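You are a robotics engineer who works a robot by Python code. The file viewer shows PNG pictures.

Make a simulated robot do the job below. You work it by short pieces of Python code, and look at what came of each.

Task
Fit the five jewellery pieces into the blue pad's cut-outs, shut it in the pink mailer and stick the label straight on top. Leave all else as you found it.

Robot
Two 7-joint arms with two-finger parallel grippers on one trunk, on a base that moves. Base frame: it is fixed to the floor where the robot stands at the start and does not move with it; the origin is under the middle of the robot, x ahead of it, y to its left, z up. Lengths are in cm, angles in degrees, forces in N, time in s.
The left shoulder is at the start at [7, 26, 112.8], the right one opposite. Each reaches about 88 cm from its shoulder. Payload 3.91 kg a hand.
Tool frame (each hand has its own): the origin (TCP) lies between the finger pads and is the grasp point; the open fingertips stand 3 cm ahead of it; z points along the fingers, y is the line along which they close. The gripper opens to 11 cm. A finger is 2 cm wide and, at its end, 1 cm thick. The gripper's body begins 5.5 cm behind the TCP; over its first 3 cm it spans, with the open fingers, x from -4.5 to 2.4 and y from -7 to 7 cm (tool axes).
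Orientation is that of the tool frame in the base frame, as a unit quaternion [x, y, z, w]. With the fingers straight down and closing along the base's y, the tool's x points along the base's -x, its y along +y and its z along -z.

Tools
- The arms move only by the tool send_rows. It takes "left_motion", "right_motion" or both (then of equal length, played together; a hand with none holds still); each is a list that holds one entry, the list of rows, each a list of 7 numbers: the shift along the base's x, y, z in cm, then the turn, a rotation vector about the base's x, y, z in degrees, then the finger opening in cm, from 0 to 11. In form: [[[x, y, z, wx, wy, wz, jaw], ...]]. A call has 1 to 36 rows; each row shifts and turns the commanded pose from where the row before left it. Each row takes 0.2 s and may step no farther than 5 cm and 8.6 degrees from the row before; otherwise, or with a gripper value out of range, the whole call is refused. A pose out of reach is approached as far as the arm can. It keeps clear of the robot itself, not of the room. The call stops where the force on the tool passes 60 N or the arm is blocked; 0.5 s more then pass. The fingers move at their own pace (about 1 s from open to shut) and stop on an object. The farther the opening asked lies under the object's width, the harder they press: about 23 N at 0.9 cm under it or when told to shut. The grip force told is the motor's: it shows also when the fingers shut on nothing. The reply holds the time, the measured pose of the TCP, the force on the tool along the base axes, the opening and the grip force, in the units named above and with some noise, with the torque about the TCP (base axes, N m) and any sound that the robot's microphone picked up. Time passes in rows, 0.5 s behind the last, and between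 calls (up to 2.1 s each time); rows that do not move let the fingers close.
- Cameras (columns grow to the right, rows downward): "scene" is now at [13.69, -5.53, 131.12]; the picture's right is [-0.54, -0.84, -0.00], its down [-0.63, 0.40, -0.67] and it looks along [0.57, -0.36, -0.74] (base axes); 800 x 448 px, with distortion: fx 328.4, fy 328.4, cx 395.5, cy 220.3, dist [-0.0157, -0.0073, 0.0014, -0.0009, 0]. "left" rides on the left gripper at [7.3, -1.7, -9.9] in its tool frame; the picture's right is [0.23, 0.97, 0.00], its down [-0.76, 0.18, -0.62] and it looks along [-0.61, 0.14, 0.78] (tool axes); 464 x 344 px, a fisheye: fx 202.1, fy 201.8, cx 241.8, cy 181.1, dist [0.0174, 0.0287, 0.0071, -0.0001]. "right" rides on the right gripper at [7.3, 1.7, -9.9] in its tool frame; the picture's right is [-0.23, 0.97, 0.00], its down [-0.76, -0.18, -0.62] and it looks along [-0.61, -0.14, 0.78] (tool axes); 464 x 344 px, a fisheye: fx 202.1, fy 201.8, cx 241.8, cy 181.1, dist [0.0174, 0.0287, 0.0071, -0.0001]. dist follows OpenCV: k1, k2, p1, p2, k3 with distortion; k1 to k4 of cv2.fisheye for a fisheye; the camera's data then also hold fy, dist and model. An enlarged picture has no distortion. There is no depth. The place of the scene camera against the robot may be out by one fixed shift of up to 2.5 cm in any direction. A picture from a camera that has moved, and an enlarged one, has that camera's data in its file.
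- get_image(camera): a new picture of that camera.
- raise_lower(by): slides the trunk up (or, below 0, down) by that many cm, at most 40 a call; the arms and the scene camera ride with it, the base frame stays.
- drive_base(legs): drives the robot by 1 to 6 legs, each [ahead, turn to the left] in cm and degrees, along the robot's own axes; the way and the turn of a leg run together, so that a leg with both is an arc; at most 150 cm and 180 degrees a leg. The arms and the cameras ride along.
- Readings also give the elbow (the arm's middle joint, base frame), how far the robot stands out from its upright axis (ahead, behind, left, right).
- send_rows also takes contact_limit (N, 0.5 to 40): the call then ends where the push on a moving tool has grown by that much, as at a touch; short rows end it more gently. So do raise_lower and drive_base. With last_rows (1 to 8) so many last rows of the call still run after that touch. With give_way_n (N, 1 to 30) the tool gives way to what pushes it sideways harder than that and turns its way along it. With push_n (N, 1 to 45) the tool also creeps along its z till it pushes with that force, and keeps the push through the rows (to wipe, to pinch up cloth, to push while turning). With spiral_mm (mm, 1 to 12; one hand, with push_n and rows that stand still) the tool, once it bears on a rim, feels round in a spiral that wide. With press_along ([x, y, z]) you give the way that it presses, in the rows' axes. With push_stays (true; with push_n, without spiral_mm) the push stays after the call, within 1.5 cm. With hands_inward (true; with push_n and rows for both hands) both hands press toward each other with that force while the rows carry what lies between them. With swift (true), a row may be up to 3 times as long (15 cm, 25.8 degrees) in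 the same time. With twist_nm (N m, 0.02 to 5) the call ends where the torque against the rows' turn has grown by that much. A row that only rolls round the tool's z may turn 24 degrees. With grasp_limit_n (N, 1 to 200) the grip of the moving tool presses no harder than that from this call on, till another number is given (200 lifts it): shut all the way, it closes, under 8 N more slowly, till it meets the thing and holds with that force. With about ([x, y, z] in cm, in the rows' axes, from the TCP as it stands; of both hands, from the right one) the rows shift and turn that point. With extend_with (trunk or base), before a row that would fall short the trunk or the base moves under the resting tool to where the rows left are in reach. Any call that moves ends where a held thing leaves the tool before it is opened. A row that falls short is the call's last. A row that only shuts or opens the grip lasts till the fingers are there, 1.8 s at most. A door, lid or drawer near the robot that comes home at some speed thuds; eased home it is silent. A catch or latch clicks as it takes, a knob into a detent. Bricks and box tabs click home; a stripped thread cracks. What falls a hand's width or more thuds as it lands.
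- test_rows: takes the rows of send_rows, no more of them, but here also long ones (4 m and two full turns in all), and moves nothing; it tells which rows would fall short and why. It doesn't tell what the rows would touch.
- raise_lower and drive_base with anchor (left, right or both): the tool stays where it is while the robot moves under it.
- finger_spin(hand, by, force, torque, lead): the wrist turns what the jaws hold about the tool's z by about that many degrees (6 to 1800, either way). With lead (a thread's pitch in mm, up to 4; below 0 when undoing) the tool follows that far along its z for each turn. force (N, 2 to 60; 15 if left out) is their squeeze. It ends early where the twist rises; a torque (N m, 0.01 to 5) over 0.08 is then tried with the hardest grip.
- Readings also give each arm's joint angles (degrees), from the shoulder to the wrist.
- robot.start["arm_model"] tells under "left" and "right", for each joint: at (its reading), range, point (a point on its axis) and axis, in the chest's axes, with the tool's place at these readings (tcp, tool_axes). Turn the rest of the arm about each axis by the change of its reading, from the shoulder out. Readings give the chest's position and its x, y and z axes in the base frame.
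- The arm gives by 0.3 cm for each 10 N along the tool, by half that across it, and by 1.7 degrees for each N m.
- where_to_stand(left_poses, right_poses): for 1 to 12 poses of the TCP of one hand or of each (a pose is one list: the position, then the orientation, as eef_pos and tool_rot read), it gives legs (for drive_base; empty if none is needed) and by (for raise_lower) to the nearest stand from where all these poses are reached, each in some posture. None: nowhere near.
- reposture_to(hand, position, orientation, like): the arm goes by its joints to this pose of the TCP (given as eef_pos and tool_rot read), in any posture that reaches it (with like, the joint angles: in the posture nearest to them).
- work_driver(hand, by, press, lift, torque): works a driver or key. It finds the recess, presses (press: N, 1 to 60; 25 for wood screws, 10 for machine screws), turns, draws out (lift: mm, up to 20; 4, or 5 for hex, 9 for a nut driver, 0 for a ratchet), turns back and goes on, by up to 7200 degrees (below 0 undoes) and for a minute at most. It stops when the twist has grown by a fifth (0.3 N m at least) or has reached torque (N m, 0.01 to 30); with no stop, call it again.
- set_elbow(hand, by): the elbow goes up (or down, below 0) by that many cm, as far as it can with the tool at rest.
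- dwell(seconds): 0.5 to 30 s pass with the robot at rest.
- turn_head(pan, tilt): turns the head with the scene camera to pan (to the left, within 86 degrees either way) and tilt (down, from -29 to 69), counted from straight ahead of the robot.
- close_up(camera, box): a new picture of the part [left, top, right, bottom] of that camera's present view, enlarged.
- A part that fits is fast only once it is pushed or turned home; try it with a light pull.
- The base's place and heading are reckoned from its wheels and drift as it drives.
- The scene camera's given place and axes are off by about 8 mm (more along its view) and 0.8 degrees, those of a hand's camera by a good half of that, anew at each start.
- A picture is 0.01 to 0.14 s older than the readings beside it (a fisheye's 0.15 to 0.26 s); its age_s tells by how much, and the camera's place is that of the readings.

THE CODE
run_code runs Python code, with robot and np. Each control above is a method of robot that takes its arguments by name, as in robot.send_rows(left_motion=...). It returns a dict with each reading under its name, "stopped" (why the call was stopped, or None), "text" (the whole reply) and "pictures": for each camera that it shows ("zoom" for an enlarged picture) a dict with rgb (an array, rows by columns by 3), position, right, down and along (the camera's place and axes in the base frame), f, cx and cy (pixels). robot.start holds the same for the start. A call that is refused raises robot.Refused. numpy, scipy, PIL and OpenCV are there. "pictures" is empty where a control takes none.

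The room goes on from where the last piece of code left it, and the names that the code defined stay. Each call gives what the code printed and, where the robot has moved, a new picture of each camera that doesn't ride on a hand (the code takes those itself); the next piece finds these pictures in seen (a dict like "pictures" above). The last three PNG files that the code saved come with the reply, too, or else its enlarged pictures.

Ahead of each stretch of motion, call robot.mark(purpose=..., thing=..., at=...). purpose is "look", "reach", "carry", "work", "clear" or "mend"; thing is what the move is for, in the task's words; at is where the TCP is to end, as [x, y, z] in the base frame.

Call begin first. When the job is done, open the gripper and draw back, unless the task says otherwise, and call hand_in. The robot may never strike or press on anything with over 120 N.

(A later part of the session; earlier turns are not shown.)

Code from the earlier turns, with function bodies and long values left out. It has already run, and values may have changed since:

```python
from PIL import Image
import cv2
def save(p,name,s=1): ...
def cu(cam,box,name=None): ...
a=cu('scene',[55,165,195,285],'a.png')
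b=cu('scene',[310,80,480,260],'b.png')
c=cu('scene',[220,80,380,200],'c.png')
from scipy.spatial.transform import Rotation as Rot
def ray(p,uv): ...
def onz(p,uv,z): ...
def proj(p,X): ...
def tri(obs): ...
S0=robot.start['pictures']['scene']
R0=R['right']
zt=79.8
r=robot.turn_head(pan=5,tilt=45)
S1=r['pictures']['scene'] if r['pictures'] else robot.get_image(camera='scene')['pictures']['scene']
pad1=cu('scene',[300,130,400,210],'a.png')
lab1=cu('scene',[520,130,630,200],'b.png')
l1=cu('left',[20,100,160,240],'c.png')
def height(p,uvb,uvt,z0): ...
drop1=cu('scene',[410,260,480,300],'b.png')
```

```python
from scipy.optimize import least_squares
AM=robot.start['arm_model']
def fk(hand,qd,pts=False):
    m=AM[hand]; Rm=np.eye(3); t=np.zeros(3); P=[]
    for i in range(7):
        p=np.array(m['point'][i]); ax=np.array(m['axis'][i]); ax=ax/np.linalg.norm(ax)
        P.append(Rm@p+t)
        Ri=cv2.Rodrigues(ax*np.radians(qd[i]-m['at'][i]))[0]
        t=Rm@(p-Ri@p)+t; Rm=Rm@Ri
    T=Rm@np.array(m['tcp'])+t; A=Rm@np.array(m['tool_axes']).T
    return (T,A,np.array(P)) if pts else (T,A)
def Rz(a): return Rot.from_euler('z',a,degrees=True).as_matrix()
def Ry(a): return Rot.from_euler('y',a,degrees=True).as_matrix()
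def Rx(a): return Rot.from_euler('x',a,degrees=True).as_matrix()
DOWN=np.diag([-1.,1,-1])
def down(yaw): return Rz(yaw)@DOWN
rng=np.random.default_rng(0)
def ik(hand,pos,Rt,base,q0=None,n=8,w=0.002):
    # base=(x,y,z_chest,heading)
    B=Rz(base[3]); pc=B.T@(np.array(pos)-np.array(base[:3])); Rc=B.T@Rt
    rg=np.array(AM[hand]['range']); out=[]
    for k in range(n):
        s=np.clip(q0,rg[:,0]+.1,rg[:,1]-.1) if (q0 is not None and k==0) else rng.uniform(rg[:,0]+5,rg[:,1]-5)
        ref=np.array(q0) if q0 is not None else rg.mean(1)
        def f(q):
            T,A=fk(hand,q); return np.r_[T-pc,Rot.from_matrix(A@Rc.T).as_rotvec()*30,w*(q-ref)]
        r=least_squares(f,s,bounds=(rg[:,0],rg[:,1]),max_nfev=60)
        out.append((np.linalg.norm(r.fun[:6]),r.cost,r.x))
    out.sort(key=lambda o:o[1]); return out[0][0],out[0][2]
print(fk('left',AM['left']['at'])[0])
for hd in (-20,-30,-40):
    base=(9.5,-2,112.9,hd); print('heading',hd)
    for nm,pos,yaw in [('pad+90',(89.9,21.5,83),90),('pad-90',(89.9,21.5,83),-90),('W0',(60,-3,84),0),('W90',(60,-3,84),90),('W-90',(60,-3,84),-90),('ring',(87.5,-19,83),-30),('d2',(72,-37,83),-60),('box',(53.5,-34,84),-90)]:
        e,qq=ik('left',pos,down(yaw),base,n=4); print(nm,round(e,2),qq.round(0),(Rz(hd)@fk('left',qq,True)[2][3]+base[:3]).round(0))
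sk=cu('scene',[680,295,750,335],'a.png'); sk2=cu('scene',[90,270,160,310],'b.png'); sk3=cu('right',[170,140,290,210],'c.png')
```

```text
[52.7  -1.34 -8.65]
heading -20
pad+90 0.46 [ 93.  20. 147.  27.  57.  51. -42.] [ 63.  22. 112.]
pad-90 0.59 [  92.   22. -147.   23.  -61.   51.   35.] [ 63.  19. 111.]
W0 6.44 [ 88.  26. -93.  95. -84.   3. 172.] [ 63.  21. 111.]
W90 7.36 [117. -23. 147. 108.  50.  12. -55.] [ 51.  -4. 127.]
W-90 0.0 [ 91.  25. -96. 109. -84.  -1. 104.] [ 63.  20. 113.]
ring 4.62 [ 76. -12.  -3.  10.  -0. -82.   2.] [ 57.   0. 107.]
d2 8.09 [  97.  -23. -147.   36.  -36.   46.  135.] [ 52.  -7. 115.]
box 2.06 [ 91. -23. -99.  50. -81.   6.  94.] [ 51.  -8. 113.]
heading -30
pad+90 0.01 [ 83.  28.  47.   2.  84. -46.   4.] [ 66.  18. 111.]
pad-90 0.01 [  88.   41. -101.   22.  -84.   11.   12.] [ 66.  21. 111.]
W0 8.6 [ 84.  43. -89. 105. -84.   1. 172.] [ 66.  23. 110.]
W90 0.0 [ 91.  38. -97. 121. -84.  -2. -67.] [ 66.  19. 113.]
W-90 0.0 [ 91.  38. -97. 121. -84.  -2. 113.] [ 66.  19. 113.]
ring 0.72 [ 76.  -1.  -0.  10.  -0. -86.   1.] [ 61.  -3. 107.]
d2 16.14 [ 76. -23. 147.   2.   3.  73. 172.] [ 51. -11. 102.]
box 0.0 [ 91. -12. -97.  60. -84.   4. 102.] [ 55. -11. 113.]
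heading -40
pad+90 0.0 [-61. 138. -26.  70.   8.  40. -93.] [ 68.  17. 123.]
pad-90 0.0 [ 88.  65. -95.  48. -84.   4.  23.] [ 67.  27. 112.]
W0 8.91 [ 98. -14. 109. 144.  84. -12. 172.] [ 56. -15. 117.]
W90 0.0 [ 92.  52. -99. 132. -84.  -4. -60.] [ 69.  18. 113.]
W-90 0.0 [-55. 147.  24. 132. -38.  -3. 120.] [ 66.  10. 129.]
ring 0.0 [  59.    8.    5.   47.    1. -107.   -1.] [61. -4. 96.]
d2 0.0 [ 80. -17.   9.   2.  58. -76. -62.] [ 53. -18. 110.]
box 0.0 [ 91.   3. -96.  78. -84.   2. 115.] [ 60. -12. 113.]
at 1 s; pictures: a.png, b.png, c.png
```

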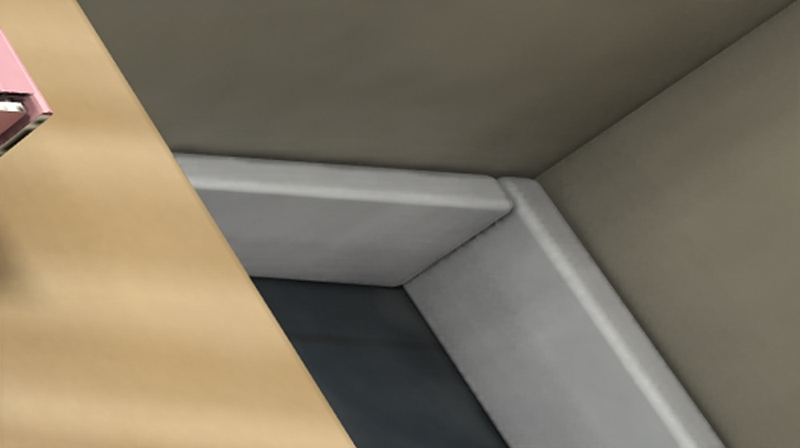

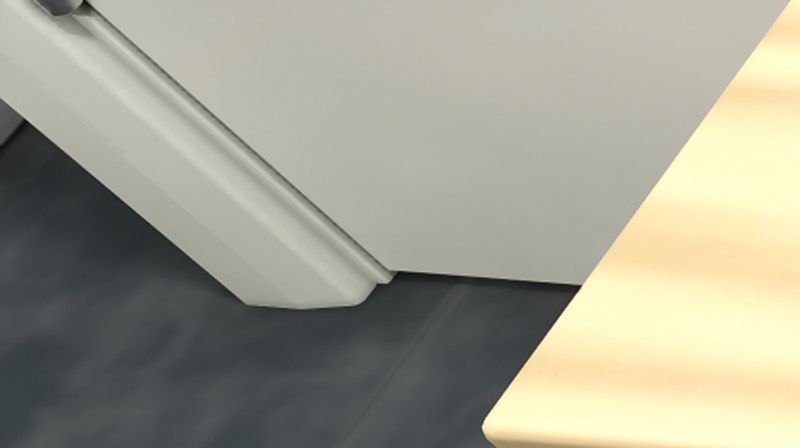

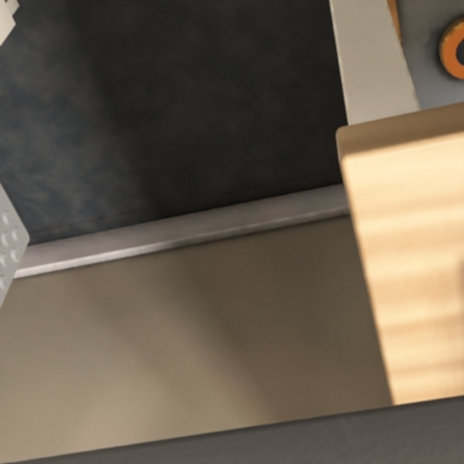

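```python
print(onz(sk,[(250,276),(402,286)],-0.2), height(sk,(402,286),(512,205),-0.2))
print(onz(sk,[(176,152),(535,179)],7.8),onz(sk,[(176,152),(535,179)],8.8))
print(onz(sk3,[(30,243),(342,182)],0),onz(sk3,[(20,277),(348,214)],8.5))
print(onz(sk2,[(395,270),(580,285)],0.5))
import time
def yawmap(hand,pos,base,q0,yaws):
    s=''
    for y in yaws:
        e,qq=ik(hand,pos,down(y),base,q0=q0,n=1)
        s+=f'{y}:{"ok" if e<0.1 else round(e,1)}({qq[6]:.0f}) '
    return s,qq.round(0)
qL=robot.start['left_joint angles'];qR=robot.start['right_joint angles']
for hd in (-20,-30):
  base=(9.5,-2,112.9,hd); print('heading',hd)
  for nm,pos in [('W',(62,0,84)),('W2',(66,5,84)),('star',(74,11,83)),('moon',(73,24,83)),('drop',(51,-5,83)),('pad',(89.9,21.5,83))]:
    print('L',nm,*yawmap('left',pos,base,[105,20,-100,90,-80,20,60],range(-270,61,30)))
  for nm,pos in [('W',(58,-5,84)),('box',(53.5,-34,84))]:
    print('R',nm,*yawmap('right',pos,base,qR[:6]+[0],range(-180,181,45)))
```

```text
[[  96.3  -128.87   -0.2 ]
 [  96.37 -135.     -0.2 ]] (array([  96.37, -135.  ,   -0.2 ]), np.float64(6.565139012781654))
[[  96.92 -121.21    7.8 ]
 [  96.88 -135.04    7.8 ]] [[  96.26 -120.22    8.8 ]
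 [  96.23 -133.94    8.8 ]]
[[  93.56 -109.46    0.  ]
 [  93.52  -54.34    0.  ]] [[  94.22 -109.17    8.5 ]
 [  93.98  -54.05    8.5 ]]
[[ 87.   134.03   0.5 ]
 [ 86.98 125.72   0.5 ]]
heading -20
L W -270:ok(-78) -240:ok(-48) -210:ok(-19) -180:ok(11) -150:ok(41) -120:ok(70) -90:ok(100) -60:ok(130) -30:ok(160) 0:4.9(172) 30:13.5(172) 60:ok(-107)  [ 105.   25. -120.  111.  -63.    5. -107.]
L W2 -270:ok(-88) -240:ok(-59) -210:ok(-29) -180:ok(0) -150:ok(30) -120:ok(59) -90:ok(89) -60:ok(119) -30:ok(148) 0:1.7(172) 30:10.3(172) 60:ok(-117)  [ 108.   31. -126.  107.  -61.    7. -117.]
L star -270:ok(-102) -240:ok(-75) -210:ok(-47) -180:ok(-19) -150:ok(10) -120:ok(39) -90:ok(68) -60:ok(97) -30:ok(126) 0:ok(156) 30:3.6(172) 60:ok(-129)  [ 114.   30. -147.   93.  -44.   18. -129.]
L moon -270:ok(-118) -240:ok(-90) -210:ok(-61) -180:ok(-32) -150:ok(-3) -120:ok(26) -90:ok(56) -60:ok(85) -30:ok(115) 0:ok(144) 30:0.4(172) 60:ok(-146)  [ 117.   48. -147.   96.  -52.   14. -146.]
L drop -270:ok(-53) -240:ok(-24) -210:ok(6) -180:ok(36) -150:ok(66) -120:ok(96) -90:ok(126) -60:ok(156) -30:3.7(172) 0:12.2(172) 30:20.7(172) 60:ok(-83)  [  98.   15. -109.  124.  -72.   -3.  -83.]
L pad -270:0.6(-145) -240:0.6(-115) -210:0.6(-85) -180:0.6(-55) -150:0.6(-25) -120:0.6(5) -90:0.6(35) -60:0.6(65) -30:0.6(95) 0:0.6(125) 30:0.6(155) 60:0.7(-172)  [  93.   23. -147.   27.  -58.   49. -172.]
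R W -180:29.7(-15) -135:29.7(-60) -90:29.7(-105) -45:34.1(172) 0:29.7(165) 45:29.7(120) 90:29.7(75) 135:29.7(30) 180:29.7(-15)  [-66. 147.  64. 128. -40.   4. -15.]
R box -180:9.6(-30) -135:9.6(-75) -90:9.6(-120) -45:13.3(172) 0:9.6(150) 45:9.6(105) 90:9.6(60) 135:9.6(15) 180:9.6(-30)  [-66. 147.  53. 116. -51.   7. -30.]
heading -30
L W -270:ok(-72) -240:ok(-42) -210:ok(-12) -180:ok(17) -150:ok(47) -120:ok(77) -90:ok(107) -60:ok(137) -30:ok(167) 0:6.9(172) 30:15.6(172) 60:ok(-102)  [ 104.   41. -116.  121.  -70.   -0. -102.]
L W2 -270:ok(-85) -240:ok(-55) -210:ok(-25) -180:ok(5) -150:ok(35) -120:ok(65) -90:ok(95) -60:ok(125) -30:ok(154) 0:3.4(172) 30:12.0(172) 60:ok(-114)  [ 104.   49. -117.  117.  -71.    1. -114.]
L star -270:ok(-104) -240:ok(-75) -210:ok(-46) -180:ok(-17) -150:ok(13) -120:ok(42) -90:ok(72) -60:ok(102) -30:ok(131) 0:ok(161) 30:5.3(172) 60:ok(-133)  [ 113.   51. -136.  101.  -60.    8. -133.]
L moon -270:ok(-122) -240:ok(-93) -210:ok(-63) -180:ok(-33) -150:ok(-3) -120:ok(27) -90:ok(57) -60:ok(87) -30:ok(116) 0:ok(146) 30:1.0(172) 60:ok(-152)  [ 110.   73. -124.  102.  -74.    3. -152.]
L drop -270:ok(-44) -240:ok(-14) -210:ok(16) -180:ok(46) -150:ok(76) -120:ok(106) -90:ok(136) -60:ok(166) -30:6.1(172) 0:14.2(172) 30:21.9(172) 60:ok(-74)  [  94.   27. -105.  134.  -78.   -6.  -74.]
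L pad -270:ok(-136) -240:ok(-106) -210:ok(-76) -180:ok(-46) -150:ok(-16) -120:ok(9) -90:ok(33) -60:ok(58) -30:ok(83) 0:ok(109) 30:ok(135) 60:ok(-166)  [ 103.   43. -147.   50.  -55.   37. -166.]
R W -180:35.9(-21) -135:35.9(-66) -90:35.9(-111) -45:38.4(172) 0:35.9(159) 45:35.9(114) 90:35.9(69) 135:35.9(24) 180:35.9(-21)  [-66. 147.  66. 131. -37.   3. -21.]
R box -180:16.4(-37) -135:16.4(-82) -90:16.4(-127) -45:17.8(172) 0:16.5(143) 45:16.5(98) 90:16.4(53) 135:16.4(8) 180:16.4(-37)  [-66. 147.  57. 117. -47.   6. -37.]
at 1 s; pictures: none, as the robot has not moved
```

```python
P=onz(lab1,[(319,148),(282,282),(493,188),(429,320),(485,241)],87);print(P)
print(onz(lab1,[(258,70),(205,212),(585,145),(233,226),(293,241)],87),onz(lab1,[(154,365),(228,387)],zt))
lab2=cu('scene',[545,145,605,185],'a.png')
f1=cu('left',[130,110,210,190],'b.png'); f2=cu('scene',[370,140,500,205],'c.png')
```

```text
[[ 86.93 -34.01  87.  ]
 [ 78.04 -30.34  87.  ]
 [ 84.73 -39.81  87.  ]
 [ 76.23 -34.89  87.  ]
 [ 81.21 -38.39  87.  ]]
[[ 92.53 -33.11  87.  ]
 [ 82.2  -28.62  87.  ]
 [ 88.03 -44.34  87.  ]
 [ 81.38 -29.44  87.  ]
 [ 80.61 -31.39  87.  ]] [[ 82.1  -28.89  79.8 ]
 [ 80.96 -31.48  79.8 ]]
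at 1 s; pictures: a.png, b.png, c.png
```

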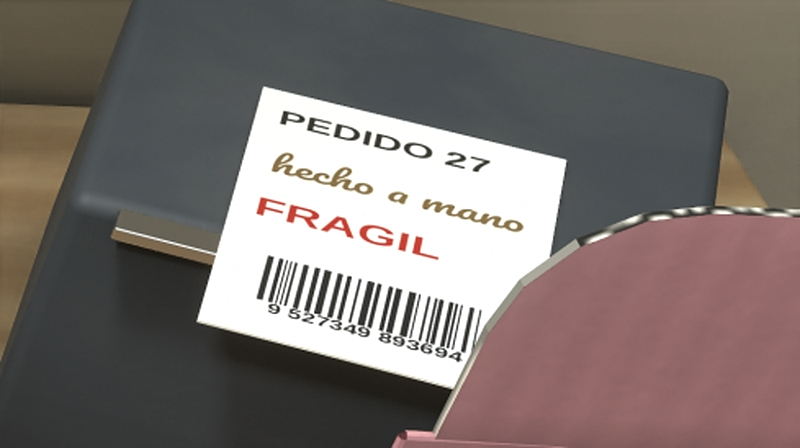

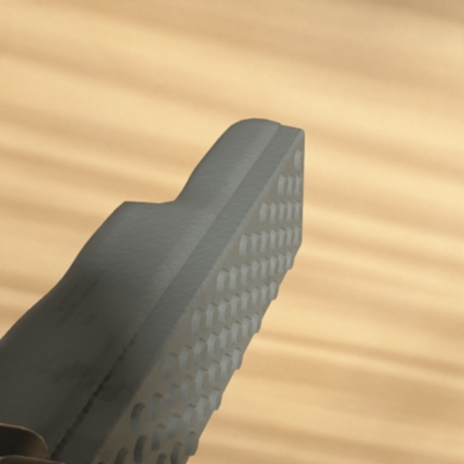

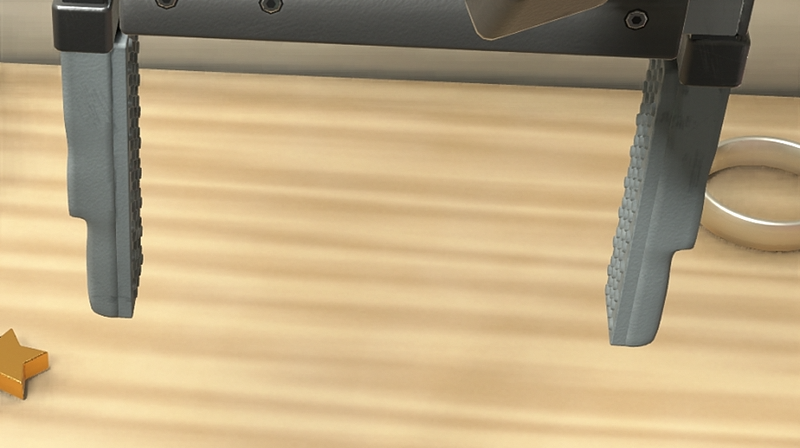

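```python
def cur(cam): return robot.get_image(camera=cam)
def zoom3(cam,X,mag=6,p=None):
    if p is None: p=cur(cam)['pictures'][cam]
    u,v=proj(p,X); H,W=p['rgb'].shape[:2]
    w=W/mag/2; h=(H/mag/2 if cam=='scene' else w)
    u=min(max(u,w),W-w); v=min(max(v,h),H-h)
    return cu(cam,[round(u-w),round(v-h),round(u+w),round(v+h)])
def mont(ps,name,cols=3):
    ims=[p['rgb'] if isinstance(p,dict) else p for p in ps]; h=max(i.shape[0] for i in ims); w=max(i.shape[1] for i in ims)
    w=int(np.ceil(w/100)*100);h=int(np.ceil(h/100)*100)
    rows=(len(ims)+cols-1)//cols; M=np.zeros((rows*h,min(cols,len(ims))*w,3),np.uint8)
    for k,i in enumerate(ims): M[(k//cols)*h:(k//cols)*h+i.shape[0],(k%cols)*w:(k%cols)*w+i.shape[1]]=i
    Image.fromarray(M).save(name); print(name,'tile',w,h)
r=cur('left');print(r.keys());pl=r['pictures']['left'];pr=cur('right')['pictures']['right']
LZ=[zoom3('left',X,m,pl) for X,m in [((52.7,4.06,101.1),6),((41,50,80),6),((46.8,-24.6,82),6),((51.2,-5.5,80.5),6),((74,11.6,80.5),6),((82,-35,87),6)]]
RZ=[zoom3('right',X,m,pr) for X,m in [((33.6,-45.3,90.5),6),((33.6,-56.3,90.5),6),((41,-50,80),6),((46.8,-24.6,82),6),((46.8,-44,82),6),((86,20,81),6)]]
mont(LZ,'a.png');mont(RZ,'b.png')
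SZ=[zoom3('scene',X,m,S1) for X,m in [((41,50,80),8),((41,-50,80),8),((46.8,-24.6,82),8),((33.6,-45.3,90.5),8),((46.8,-44,82),8),((96,50,80),8)]]
mont(SZ,'c.png',2)
```

```text
dict_keys(['stopped', 'text', 'taken', 'pictures'])
a.png tile 500 500
b.png tile 500 500
c.png tile 800 500
at 1 s; pictures: a.png, b.png, c.png
```

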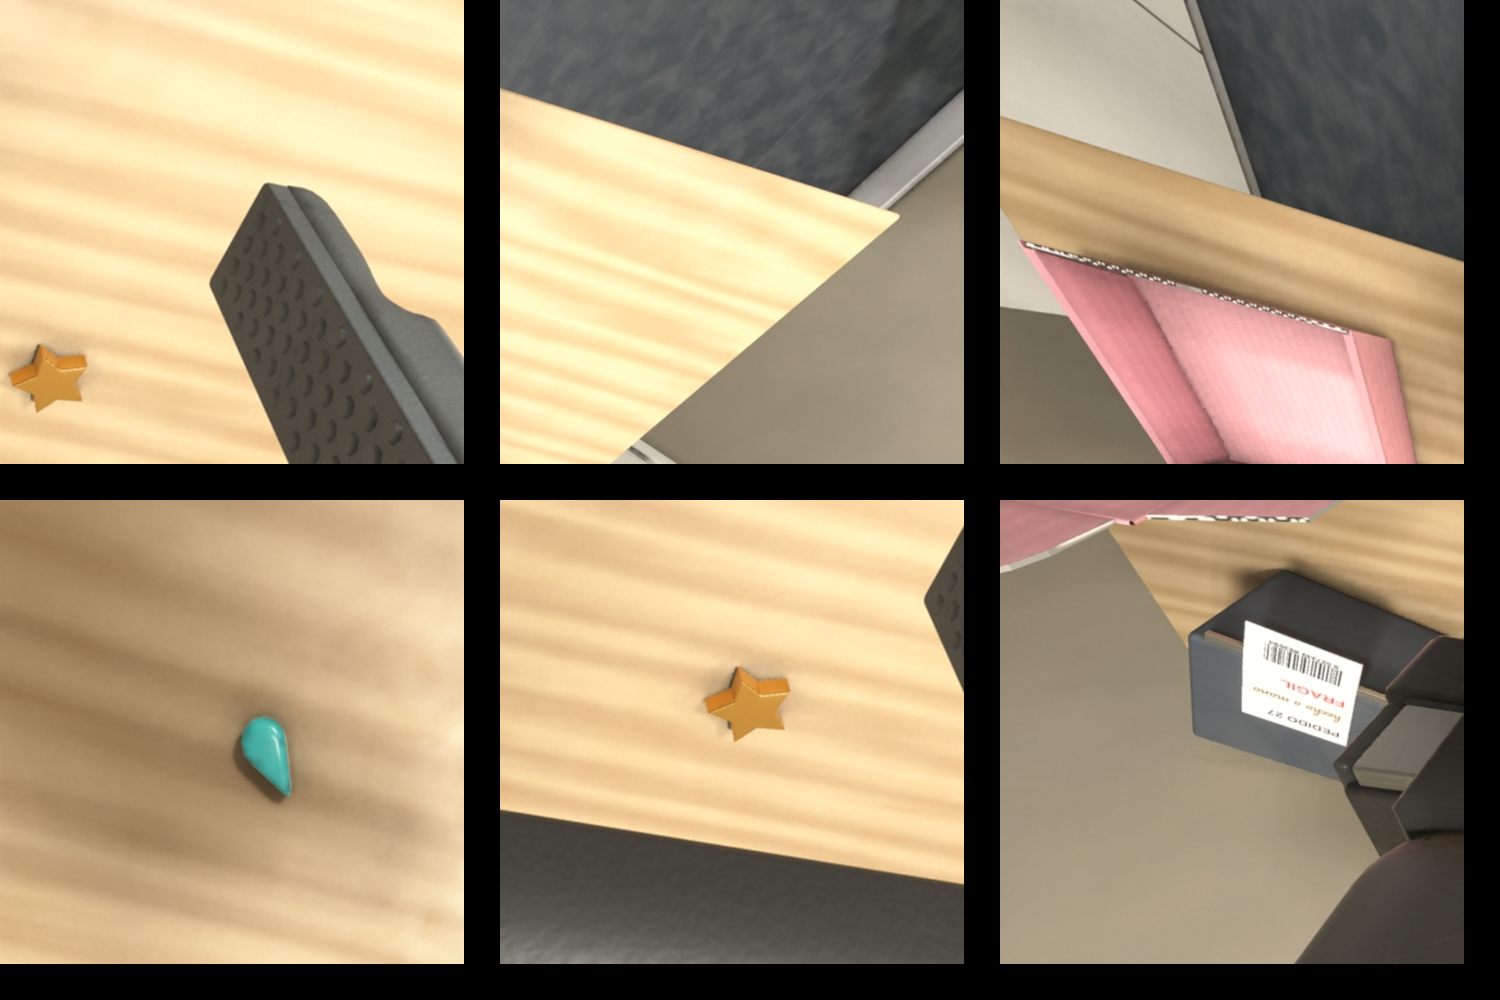

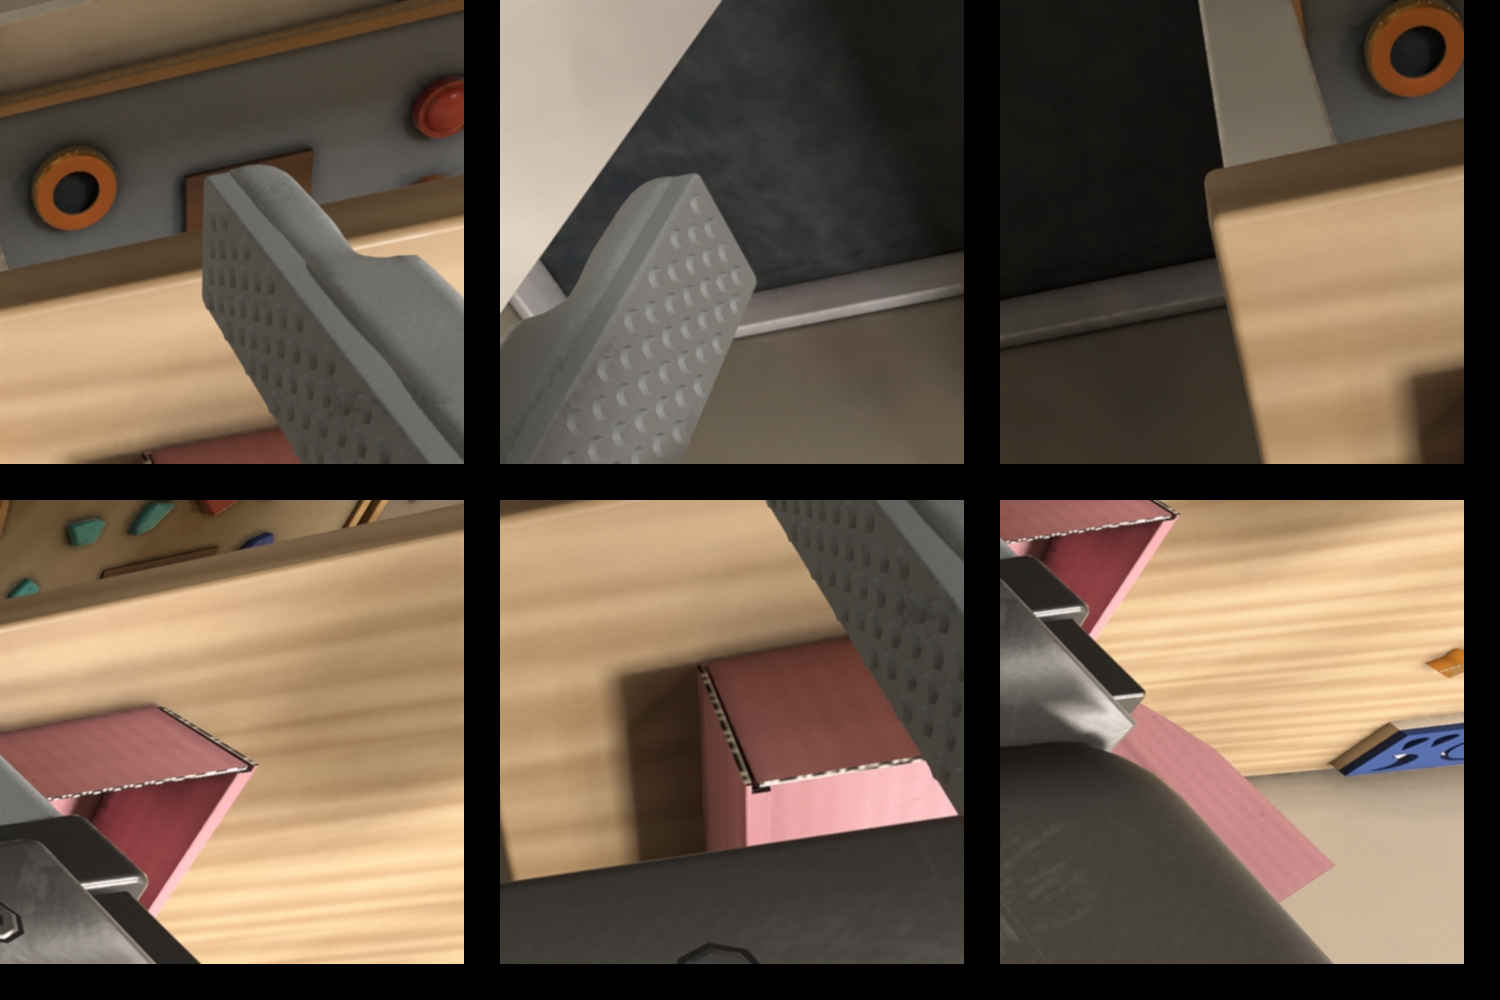

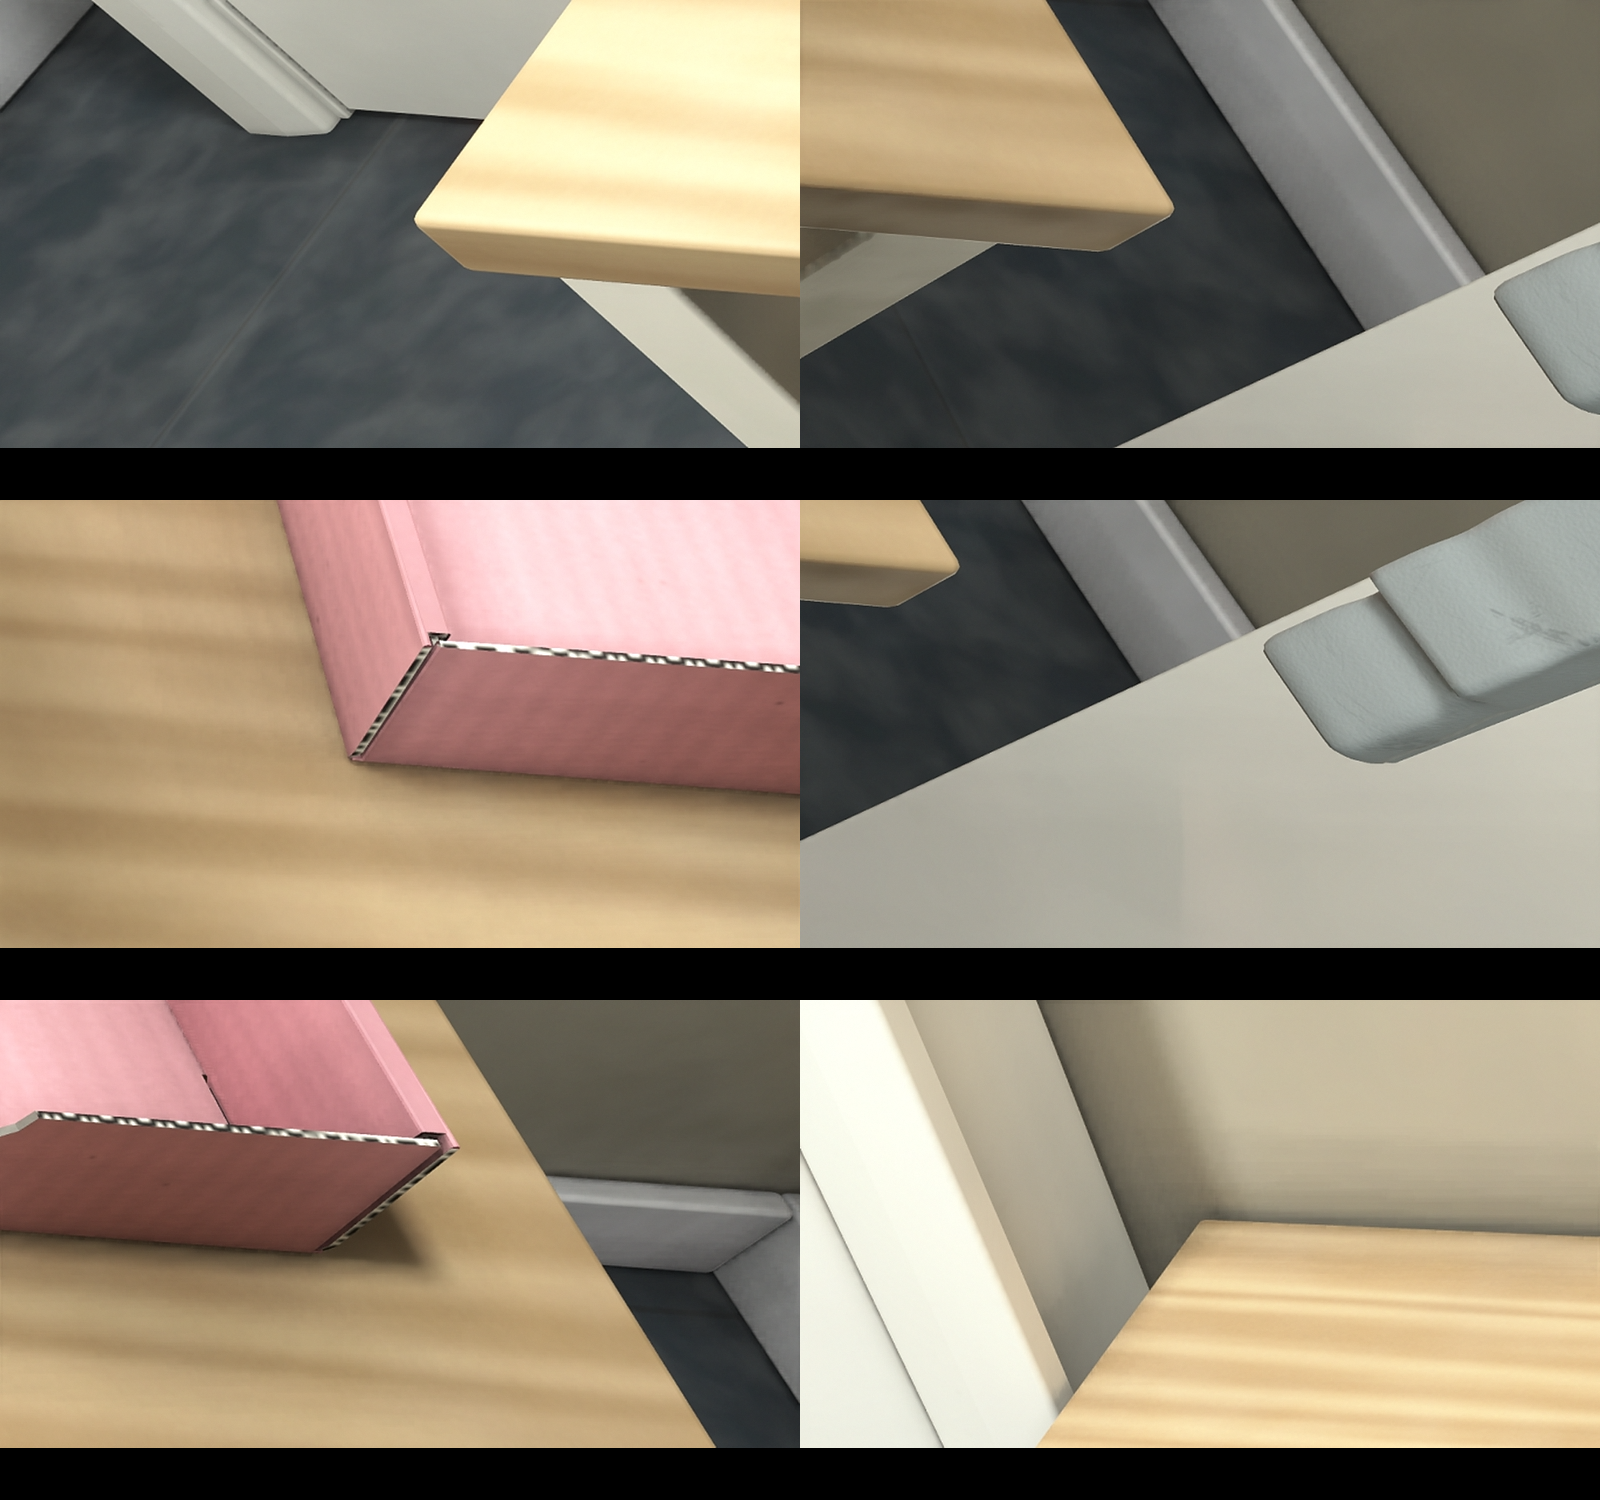

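```python
CAL={'scene':np.zeros(6),'left':np.zeros(6),'right':np.zeros(6),'shift':np.zeros(3)}
def cor(p,cam,cal=None,hd=None):
    cal=cal or CAL
    Rn=np.stack([p['right'],p['down'],p['along']],1); c_=cal[cam]
    Rt=Rn@cv2.Rodrigues(np.radians(c_[:3]))[0]; pos=p['position']+Rn@c_[3:]
    if cam=='scene': pos=pos+Rz(p.get('hd',0))@cal['shift']
    o=dict(p); o.update(position=pos,right=Rt[:,0],down=Rt[:,1],along=Rt[:,2]); return o
def toolpt(r,hand,v): return np.array(r[hand+'_eef_pos'])+Rot.from_quat(r[hand+'_tool_rot']).apply(v)
st=robot.start
FIX={}
for h in('left','right'):
    for sx in(1,-1):
        for sy in(1,-1): FIX[f'{h}{sx}{sy}']=toolpt(st,h,[sx*1.0,sy*5.5,3])
OBS=[('left',f1,(304,128),'left1-1'),('left',f1,(302,246),'left-1-1'),('left',LZ[0],(266,182),'left11'),('left',LZ[0],(209,284),'left-11'),
('scene',f2,(132,318),'left11'),('scene',f2,(610,345),'left1-1'),
('right',RZ[0],(204,178),'right11'),('right',RZ[0],(202,301),'right-11'),('right',RZ[1],(196,172),'right1-1'),('right',RZ[1],(257,281),'right-1-1'),
('left',LZ[1],(402,214),'tFL'),('scene',SZ[0],(413,219),'tFL'),('right',RZ[2],(211,224),'tFR'),('scene',SZ[1],(376,211),'tFR'),('scene',b,(671,345),'tFR'),('scene',SZ[5],(401,219),'tBL'),
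('left',LZ[2],(391,339),'bFLb'),('right',RZ[3],(162,206),'bFLb'),('scene',SZ[2],(349,260),'bFLb'),
('right',RZ[3],(258,266),'bFLt'),('scene',SZ[2],(424,146),'bFLt'),('left',LZ[2],(356,331),'bFLt'),
('right',RZ[4],(246,285),'bFRt'),('scene',SZ[4],(459,148),'bFRt'),('left',LZ[2],(20,241),'bFRt'),('scene',b,(579,292),'bFRt'),
('right',RZ[4],(198,165),'bFRb'),('scene',SZ[4],(324,253),'bFRb'),
('left',LZ[3],(290,297),'dtip'),('scene',drop1,(348,160),'dtip'),
('left',LZ[4],(235,241),'s0'),('scene',pad1,(523,333),'s0'),('scene',a,(545,240),'s0'),('left',LZ[4],(207,213),'s1'),('scene',pad1,(555,354),'s1'),('left',LZ[4],(284,229),'s2'),('scene',pad1,(479,347),'s2'),
('left',LZ[5],(363,165),'lNL'),('left',LZ[5],(346,245),'lFL'),('left',LZ[5],(242,212),'lFR'),('scene',lab2,(197,322),'lNL'),('scene',lab2,(263,87),'lFL'),('scene',lab2,(567,159),'lFR'),
('right',RZ[5],(397,231),'pNR'),('right',RZ[5],(346,275),'pFR'),('scene',pad1,(486,190),'pNR'),('scene',pad1,(503,85),'pFR'),
('scene',sk,(250,276),'k0'),('scene',sk,(402,286),'k1'),('right',sk3,(30,243),'k2'),('right',sk3,(342,182),'k3')]
def bundle(OBS,FIX,extra=None,sig=0.1,verbose=True,fixsig=0.25):
    names=sorted({o[3] for o in OBS}-set(FIX)); X0=[]
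    for n in names:
        ob=[(cor(o[1],o[0]),o[2]) for o in OBS if o[3]==n]
        X0.append(onz(ob[0][0],ob[0][1],0 if n[0]=='k' else 81))
    pre=[]
    for cam,p,uv,n in OBS:
        Rn=np.stack([p['right'],p['down'],p['along']],1); pre.append((cam,Rn,p['position'],np.linalg.solve(Rn,ray(p,uv)),n,Rz(p.get('hd',0))))
    def un(x): return {'scene':x[:6],'left':x[6:12],'right':x[12:18],'shift':x[18:21]},{**FIX,**{n:x[21+3*i:24+3*i] for i,n in enumerate(names)}}
    def f(x):
        cal,P=un(x); res=[]; dR={c_:cv2.Rodrigues(np.radians(cal[c_][:3]))[0] for c_ in('scene','left','right')}
        for cam,Rn,pos,dc,n,B in pre:
            o=pos+Rn@cal[cam][3:]+(B@cal['shift'] if cam=='scene' else 0); d=Rn@dR[cam]@dc; v=P[n]-o
            res.append(np.degrees(v/np.linalg.norm(v)-d/np.linalg.norm(d))/(fixsig if (n in FIX and cam!='scene') else sig))
        res.append(cal['scene']/[.6,.6,.6,.5,.5,.8]);res.append(cal['shift']/1.0)
        for h in('left','right'): res.append(cal[h]/[.35,.35,.35,.3,.3,.4])
        if extra: res.append(np.array(extra(P)))
        return np.concatenate(res)
    r=least_squares(f,np.r_[CAL['scene'],CAL['left'],CAL['right'],CAL['shift'],np.concatenate(X0)])
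    cal,P=un(r.x); sd=np.sqrt(np.diag(np.linalg.pinv(r.jac.T@r.jac)))
    if verbose:
        print('cost',r.cost); print(cal); print('sd',sd[:21])
        for i,n in enumerate(names): print(n,P[n],sd[21+3*i:24+3*i])
        print([(o[0][0],o[3],round(float(np.linalg.norm(r.fun[3*i:3*i+3])),1)) for i,o in enumerate(OBS) if np.linalg.norm(r.fun[3*i:3*i+3])>1.2])
    return cal,P
def ex0(P):
    z=P['tFL'][2]; u=P['tFL']-P['tFR']; u/=np.linalg.norm(u); n=np.array([u[1],-u[0],0])
    return [(P[k][2]-z)/.08 for k in('tFR','tBL','bFLb','bFRb')]+[np.dot(P['tBL']-P['tFL'],u)/.1]+[P[k][2]/.1 for k in('k0','k1','k2','k3')]+[np.dot(P[k]-P['k0'],n)/.1 for k in('k1','k2','k3')]+[(P[k][2]-z-.92)/.08 for k in('s0','s1','s2','dtip')]+[(P[k][2]-z-1.4)/.08 for k in('pNR','pFR')]+[(P[k][2]-P['lNL'][2])/.1 for k in('lFL','lFR')]
cal0,P0=bundle(OBS,FIX,ex0)
for h,p in(('left',pl),('right',pr)): print(h,Rot.from_quat(st[h+'_tool_rot']).inv().apply([p['position']-st[h+'_eef_pos'],p['right'],p['down'],p['along']]).round(3).tolist())
```

```text
cost 21.780468023036658
{'scene': array([-0.54, -0.68, -0.31, -0.13, -0.08,  0.19]), 'left': array([-0.04, -0.51, -0.21, -0.49,  0.12, -0.65]), 'right': array([-0.41,  0.44, -0.25,  0.07, -0.02,  0.35]), 'shift': array([-0.24, -1.19, -0.13])}
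sd [0.16 0.19 0.09 0.22 0.38 0.42 0.19 0.15 0.1  0.06 0.07 0.09 0.2  0.16
 0.11 0.06 0.06 0.08 0.18 0.18 0.54]
bFLb [ 46.29 -24.39  80.02] [0.1  0.08 0.12]
bFLt [ 46.33 -24.19  84.59] [0.09 0.08 0.11]
bFRb [ 46.56 -43.68  79.91] [0.15 0.07 0.14]
bFRt [ 46.58 -43.72  84.59] [0.12 0.06 0.12]
dtip [51.86 -4.72 80.82] [0.11 0.07 0.15]
k0 [  95.49 -126.81    0.  ] [0.48 0.76 0.1 ]
k1 [  95.56 -132.81    0.  ] [0.49 0.8  0.1 ]
k2 [  95.28 -108.83   -0.01] [0.47 0.57 0.1 ]
k3 [ 94.68 -53.6    0.  ] [0.43 0.4  0.1 ]
lFL [ 84.9  -33.13  87.2 ] [0.56 0.38 0.37]
lFR [ 82.87 -38.81  87.2 ] [0.54 0.44 0.37]
lNL [ 76.42 -29.69  87.19] [0.45 0.33 0.37]
pFR [92.62 15.27 81.35] [0.39 0.25 0.16]
pNR [84.09 14.56 81.25] [0.33 0.23 0.16]
s0 [74.68 11.52 80.84] [0.23 0.16 0.15]
s1 [73.5   9.98 80.83] [0.23 0.15 0.15]
s2 [73.61 13.25 80.83] [0.23 0.16 0.15]
tBL [94.08 49.75 79.91] [0.43 0.37 0.15]
tFL [39.75 49.14 79.91] [0.17 0.3  0.13]
tFR [ 40.86 -50.06  79.84] [0.12 0.07 0.15]
[('s', 'bFLt', 1.7), ('l', 'bFLt', 1.9), ('r', 'pNR', 1.8)]
left [[7.233, -1.735, -9.737], [0.225, 0.974, -0.001], [-0.762, 0.175, -0.624], [-0.607, 0.142, 0.782]]
right [[7.439, 1.62, -9.665], [-0.227, 0.974, -0.001], [-0.76, -0.178, -0.625], [-0.609, -0.141, 0.781]]
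at 1 s; pictures: none, as the robot has not moved
```

```python
CAL.update(cal0)
from scipy.spatial.transform import Slerp
ST=dict(robot.start)
CMD={h:[np.array(ST[h+'_eef_pos']),Rot.from_quat(ST[h+'_tool_rot']).as_matrix(),11.0] for h in('left','right')}
def meas(h): return np.array(ST[h+'_eef_pos']),Rot.from_quat(ST[h+'_tool_rot']).as_matrix()
def sync(h): CMD[h][0],CMD[h][1]=meas(h)
def upd(r):
    ST.update({k:v for k,v in r.items() if k!='pictures'}); return r
def yawof(Rm): return np.degrees(np.arctan2(-Rm[1,0],-Rm[0,0]))
def show(r,hs=('left',)):
    for h in hs:
        p,Rm=meas(h)
        print(h,'t',ST['time'],'pos',p,'cmd',CMD[h][0],'yaw %.1f'%yawof(Rm),'z',Rm[:,2].round(3).tolist(),'F',ST[h+'_wrist_force'],'T',ST[h+'_torque'],'jaw',ST[h+'_gripper_width'],ST[h+'_finger_force'],'q',ST[h+'_joint angles'],'elb',ST[h+'_elbow'])
    known=('time','left_','right_','trunk','robot x','stands','chest','head pan')
    ex=[l for l in r['text'].split('\n') if not l.startswith(known)]
    if r['stopped'] or ex: print('  stopped:',r['stopped'],ex)
def dense(start,wps,v,w):
    P=[np.array(start[0],float)];Q=[Rot.from_matrix(start[1]).as_quat()];J=[start[2]];Rad=[0]
    for wp in wps:
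        P.append(np.array(wp[0],float) if wp[0] is not None else P[-1])
        q=Rot.from_matrix(wp[1]).as_quat() if wp[1] is not None else Q[-1]
        Q.append(q if np.dot(q,Q[-1])>=0 else -q); J.append(wp[2] if wp[2] is not None else J[-1]); Rad.append(wp[3] if len(wp)>3 else 4)
    X=[np.r_[p,q,j] for p,q,j in zip(P,Q,J)]; out=[X[0]]; last=X[0]; ts=np.linspace(0,1,41)[1:,None]
    for i in range(1,len(X)):
        if i<len(X)-1 and Rad[i]>0:
            fa=min(.5 if i>1 else .9,Rad[i]/max(np.linalg.norm(P[i]-P[i-1]),1e-6)); fb=min(.5 if i<len(X)-2 else .9,Rad[i]/max(np.linalg.norm(P[i+1]-P[i]),1e-6))
            A=X[i]+(X[i-1]-X[i])*fa;B=X[i]+(X[i+1]-X[i])*fb
            out+=list(last+(A-last)*ts)+list((1-ts)**2*A+2*ts*(1-ts)*X[i]+ts**2*B); last=B
        else: out+=list(last+(X[i]-last)*ts); last=X[i]
    D=np.array(out); D[:,3:7]/=np.linalg.norm(D[:,3:7],axis=1,keepdims=True)
    Rr=Rot.from_quat(D[:,3:7])
    ds=np.maximum(np.linalg.norm(np.diff(D[:,:3],axis=0),axis=1)/v,np.degrees((Rr[1:]*Rr[:-1].inv()).magnitude())/w)+1e-7
    return D,np.r_[0,np.cumsum(ds)]
def poses_to_rows(start,poses):
    rows=[];p0,R0_=start[0],start[1]
    for p,Rm,j in poses:
        rows.append([float(x) for x in np.r_[p-p0,np.degrees(Rot.from_matrix(Rm@R0_.T).as_rotvec()),np.clip(j,0,11)]]);p0,R0_=p,Rm
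    return rows
def nrows(S): return max(1,int(np.ceil(S+(2.0 if S>2 else S))))
def plan(h,wps,v=4.0,w=8.0,n=None,start=None):
    D,s=dense(start or CMD[h],wps,v,w); n=n or nrows(s[-1])
    k=np.arange(n)+.5; vel=np.minimum(1,np.minimum(k,n-k)/2.0); u=np.cumsum(vel)/vel.sum()*s[-1]
    Y=np.stack([np.interp(u,s,D[:,i]) for i in range(8)],1)
    return [(y[:3],Rot.from_quat(y[3:7]).as_matrix(),y[7]) for y in Y]
def run(pl,test=False,quiet=False,**kw):
    n=max(len(v) for v in pl.values())
    pl={h:list(v)+[v[-1]]*(n-len(v)) for h,v in pl.items()}
    args={h+'_motion':[poses_to_rows(CMD[h],v)] for h,v in pl.items()}
    if test: t=robot.test_rows(**args)['text']; print(n,'rows:',t); return t
    r=upd(robot.send_rows(**args,**kw))
    for h,v in pl.items():
        CMD[h]=[np.array(v[-1][0]),v[-1][1],float(v[-1][2])]
        if r['stopped'] or 'push_n' in kw or 'give_way_n' in kw: sync(h)
    if not quiet: show(r,tuple(pl))
    return r
def go(h,wps,v=4.0,w=8.0,n=None,tail=(),test=False,**kw):
    ps=plan(h,wps,v,w,n); ps+=[(ps[-1][0],ps[-1][1],j) for j in tail]
    return run({h:ps},test,**kw)
padc=onz(cor(pad1,'scene'),[(212.5,186),(486,190),(503,85),(247,83)],81.3);print(padc,padc.mean(0))
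print('bangle',onz(cor(c,'scene'),(348,260),81.25))
go('left',[((70,20,95),down(-86),9.8)],test=True)
```

```text
[[83.24 27.32 81.3 ]
 [84.09 14.63 81.3 ]
 [92.85 15.21 81.3 ]
 [91.88 27.92 81.3 ]] [88.01 21.27 81.3 ]
bangle [ 86.41 -18.72  81.25]
13 rows: every row is in reach
at 1 s; pictures: scene
```

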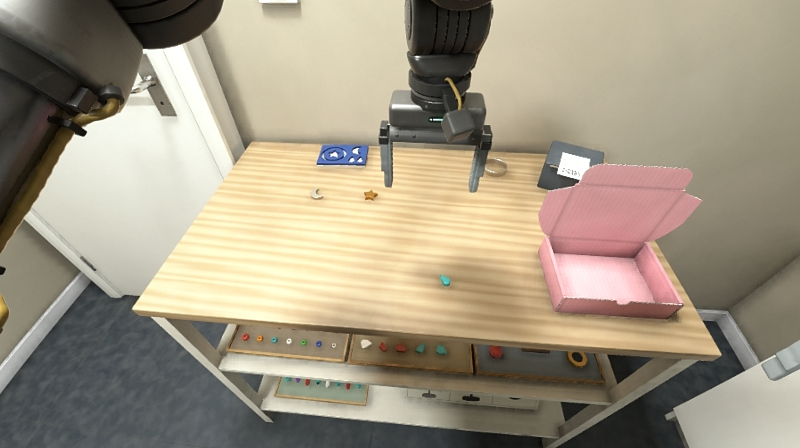

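```python
robot.mark(purpose='reach',thing='blue pad',at=[88,21.3,83.2])
r=go('left',[((70,20,95),down(-86),9.8)])
print(ST['chest position'],ST['robot x, y, heading'])
pl=cur('left')['pictures']['left']; save(pl,'a.png',2)
LZ2=[zoom3('left',X,m,pl) for X,m in [((73.5,11.6,80.5),6),((72.5,24,80.5),6),((88,21,81),4),((51.2,-5.5,80.5),6),((82,-33,84),5),((46.8,-30,82),6)]]
mont(LZ2,'b.png'); st2=dict(ST)
print(Rot.from_quat(ST['left_tool_rot']).inv().apply([pl['position']-ST['left_eef_pos'],pl['right'],pl['down'],pl['along']]).round(3).tolist())
```

```text
left t 4.5 pos [70.1  20.03 94.96] cmd [70. 20. 95.] yaw -86.2 z [-0.006, -0.0, -1.0] F [-0.6, -0.2, -0.3] T [-0.02, 0.0, -0.02] jaw 9.83 0.1 q [108.6, -1.6, -146.9, 40.7, -61.4, 54.7, 50.8] elb [43.64, 23.23, 122.34]
  stopped: None ["left joints allow a turn about the tool's z of: [220.0, -140.0]"]
[0.12, 0.08, 112.93] [0.3, -0.21, 0.1]
b.png tile 500 500
[[7.236, -1.839, -9.898], [0.229, 0.973, -0.001], [-0.76, 0.178, -0.625], [-0.608, 0.144, 0.781]]
at 5 s; pictures: scene, a.png, b.png
```

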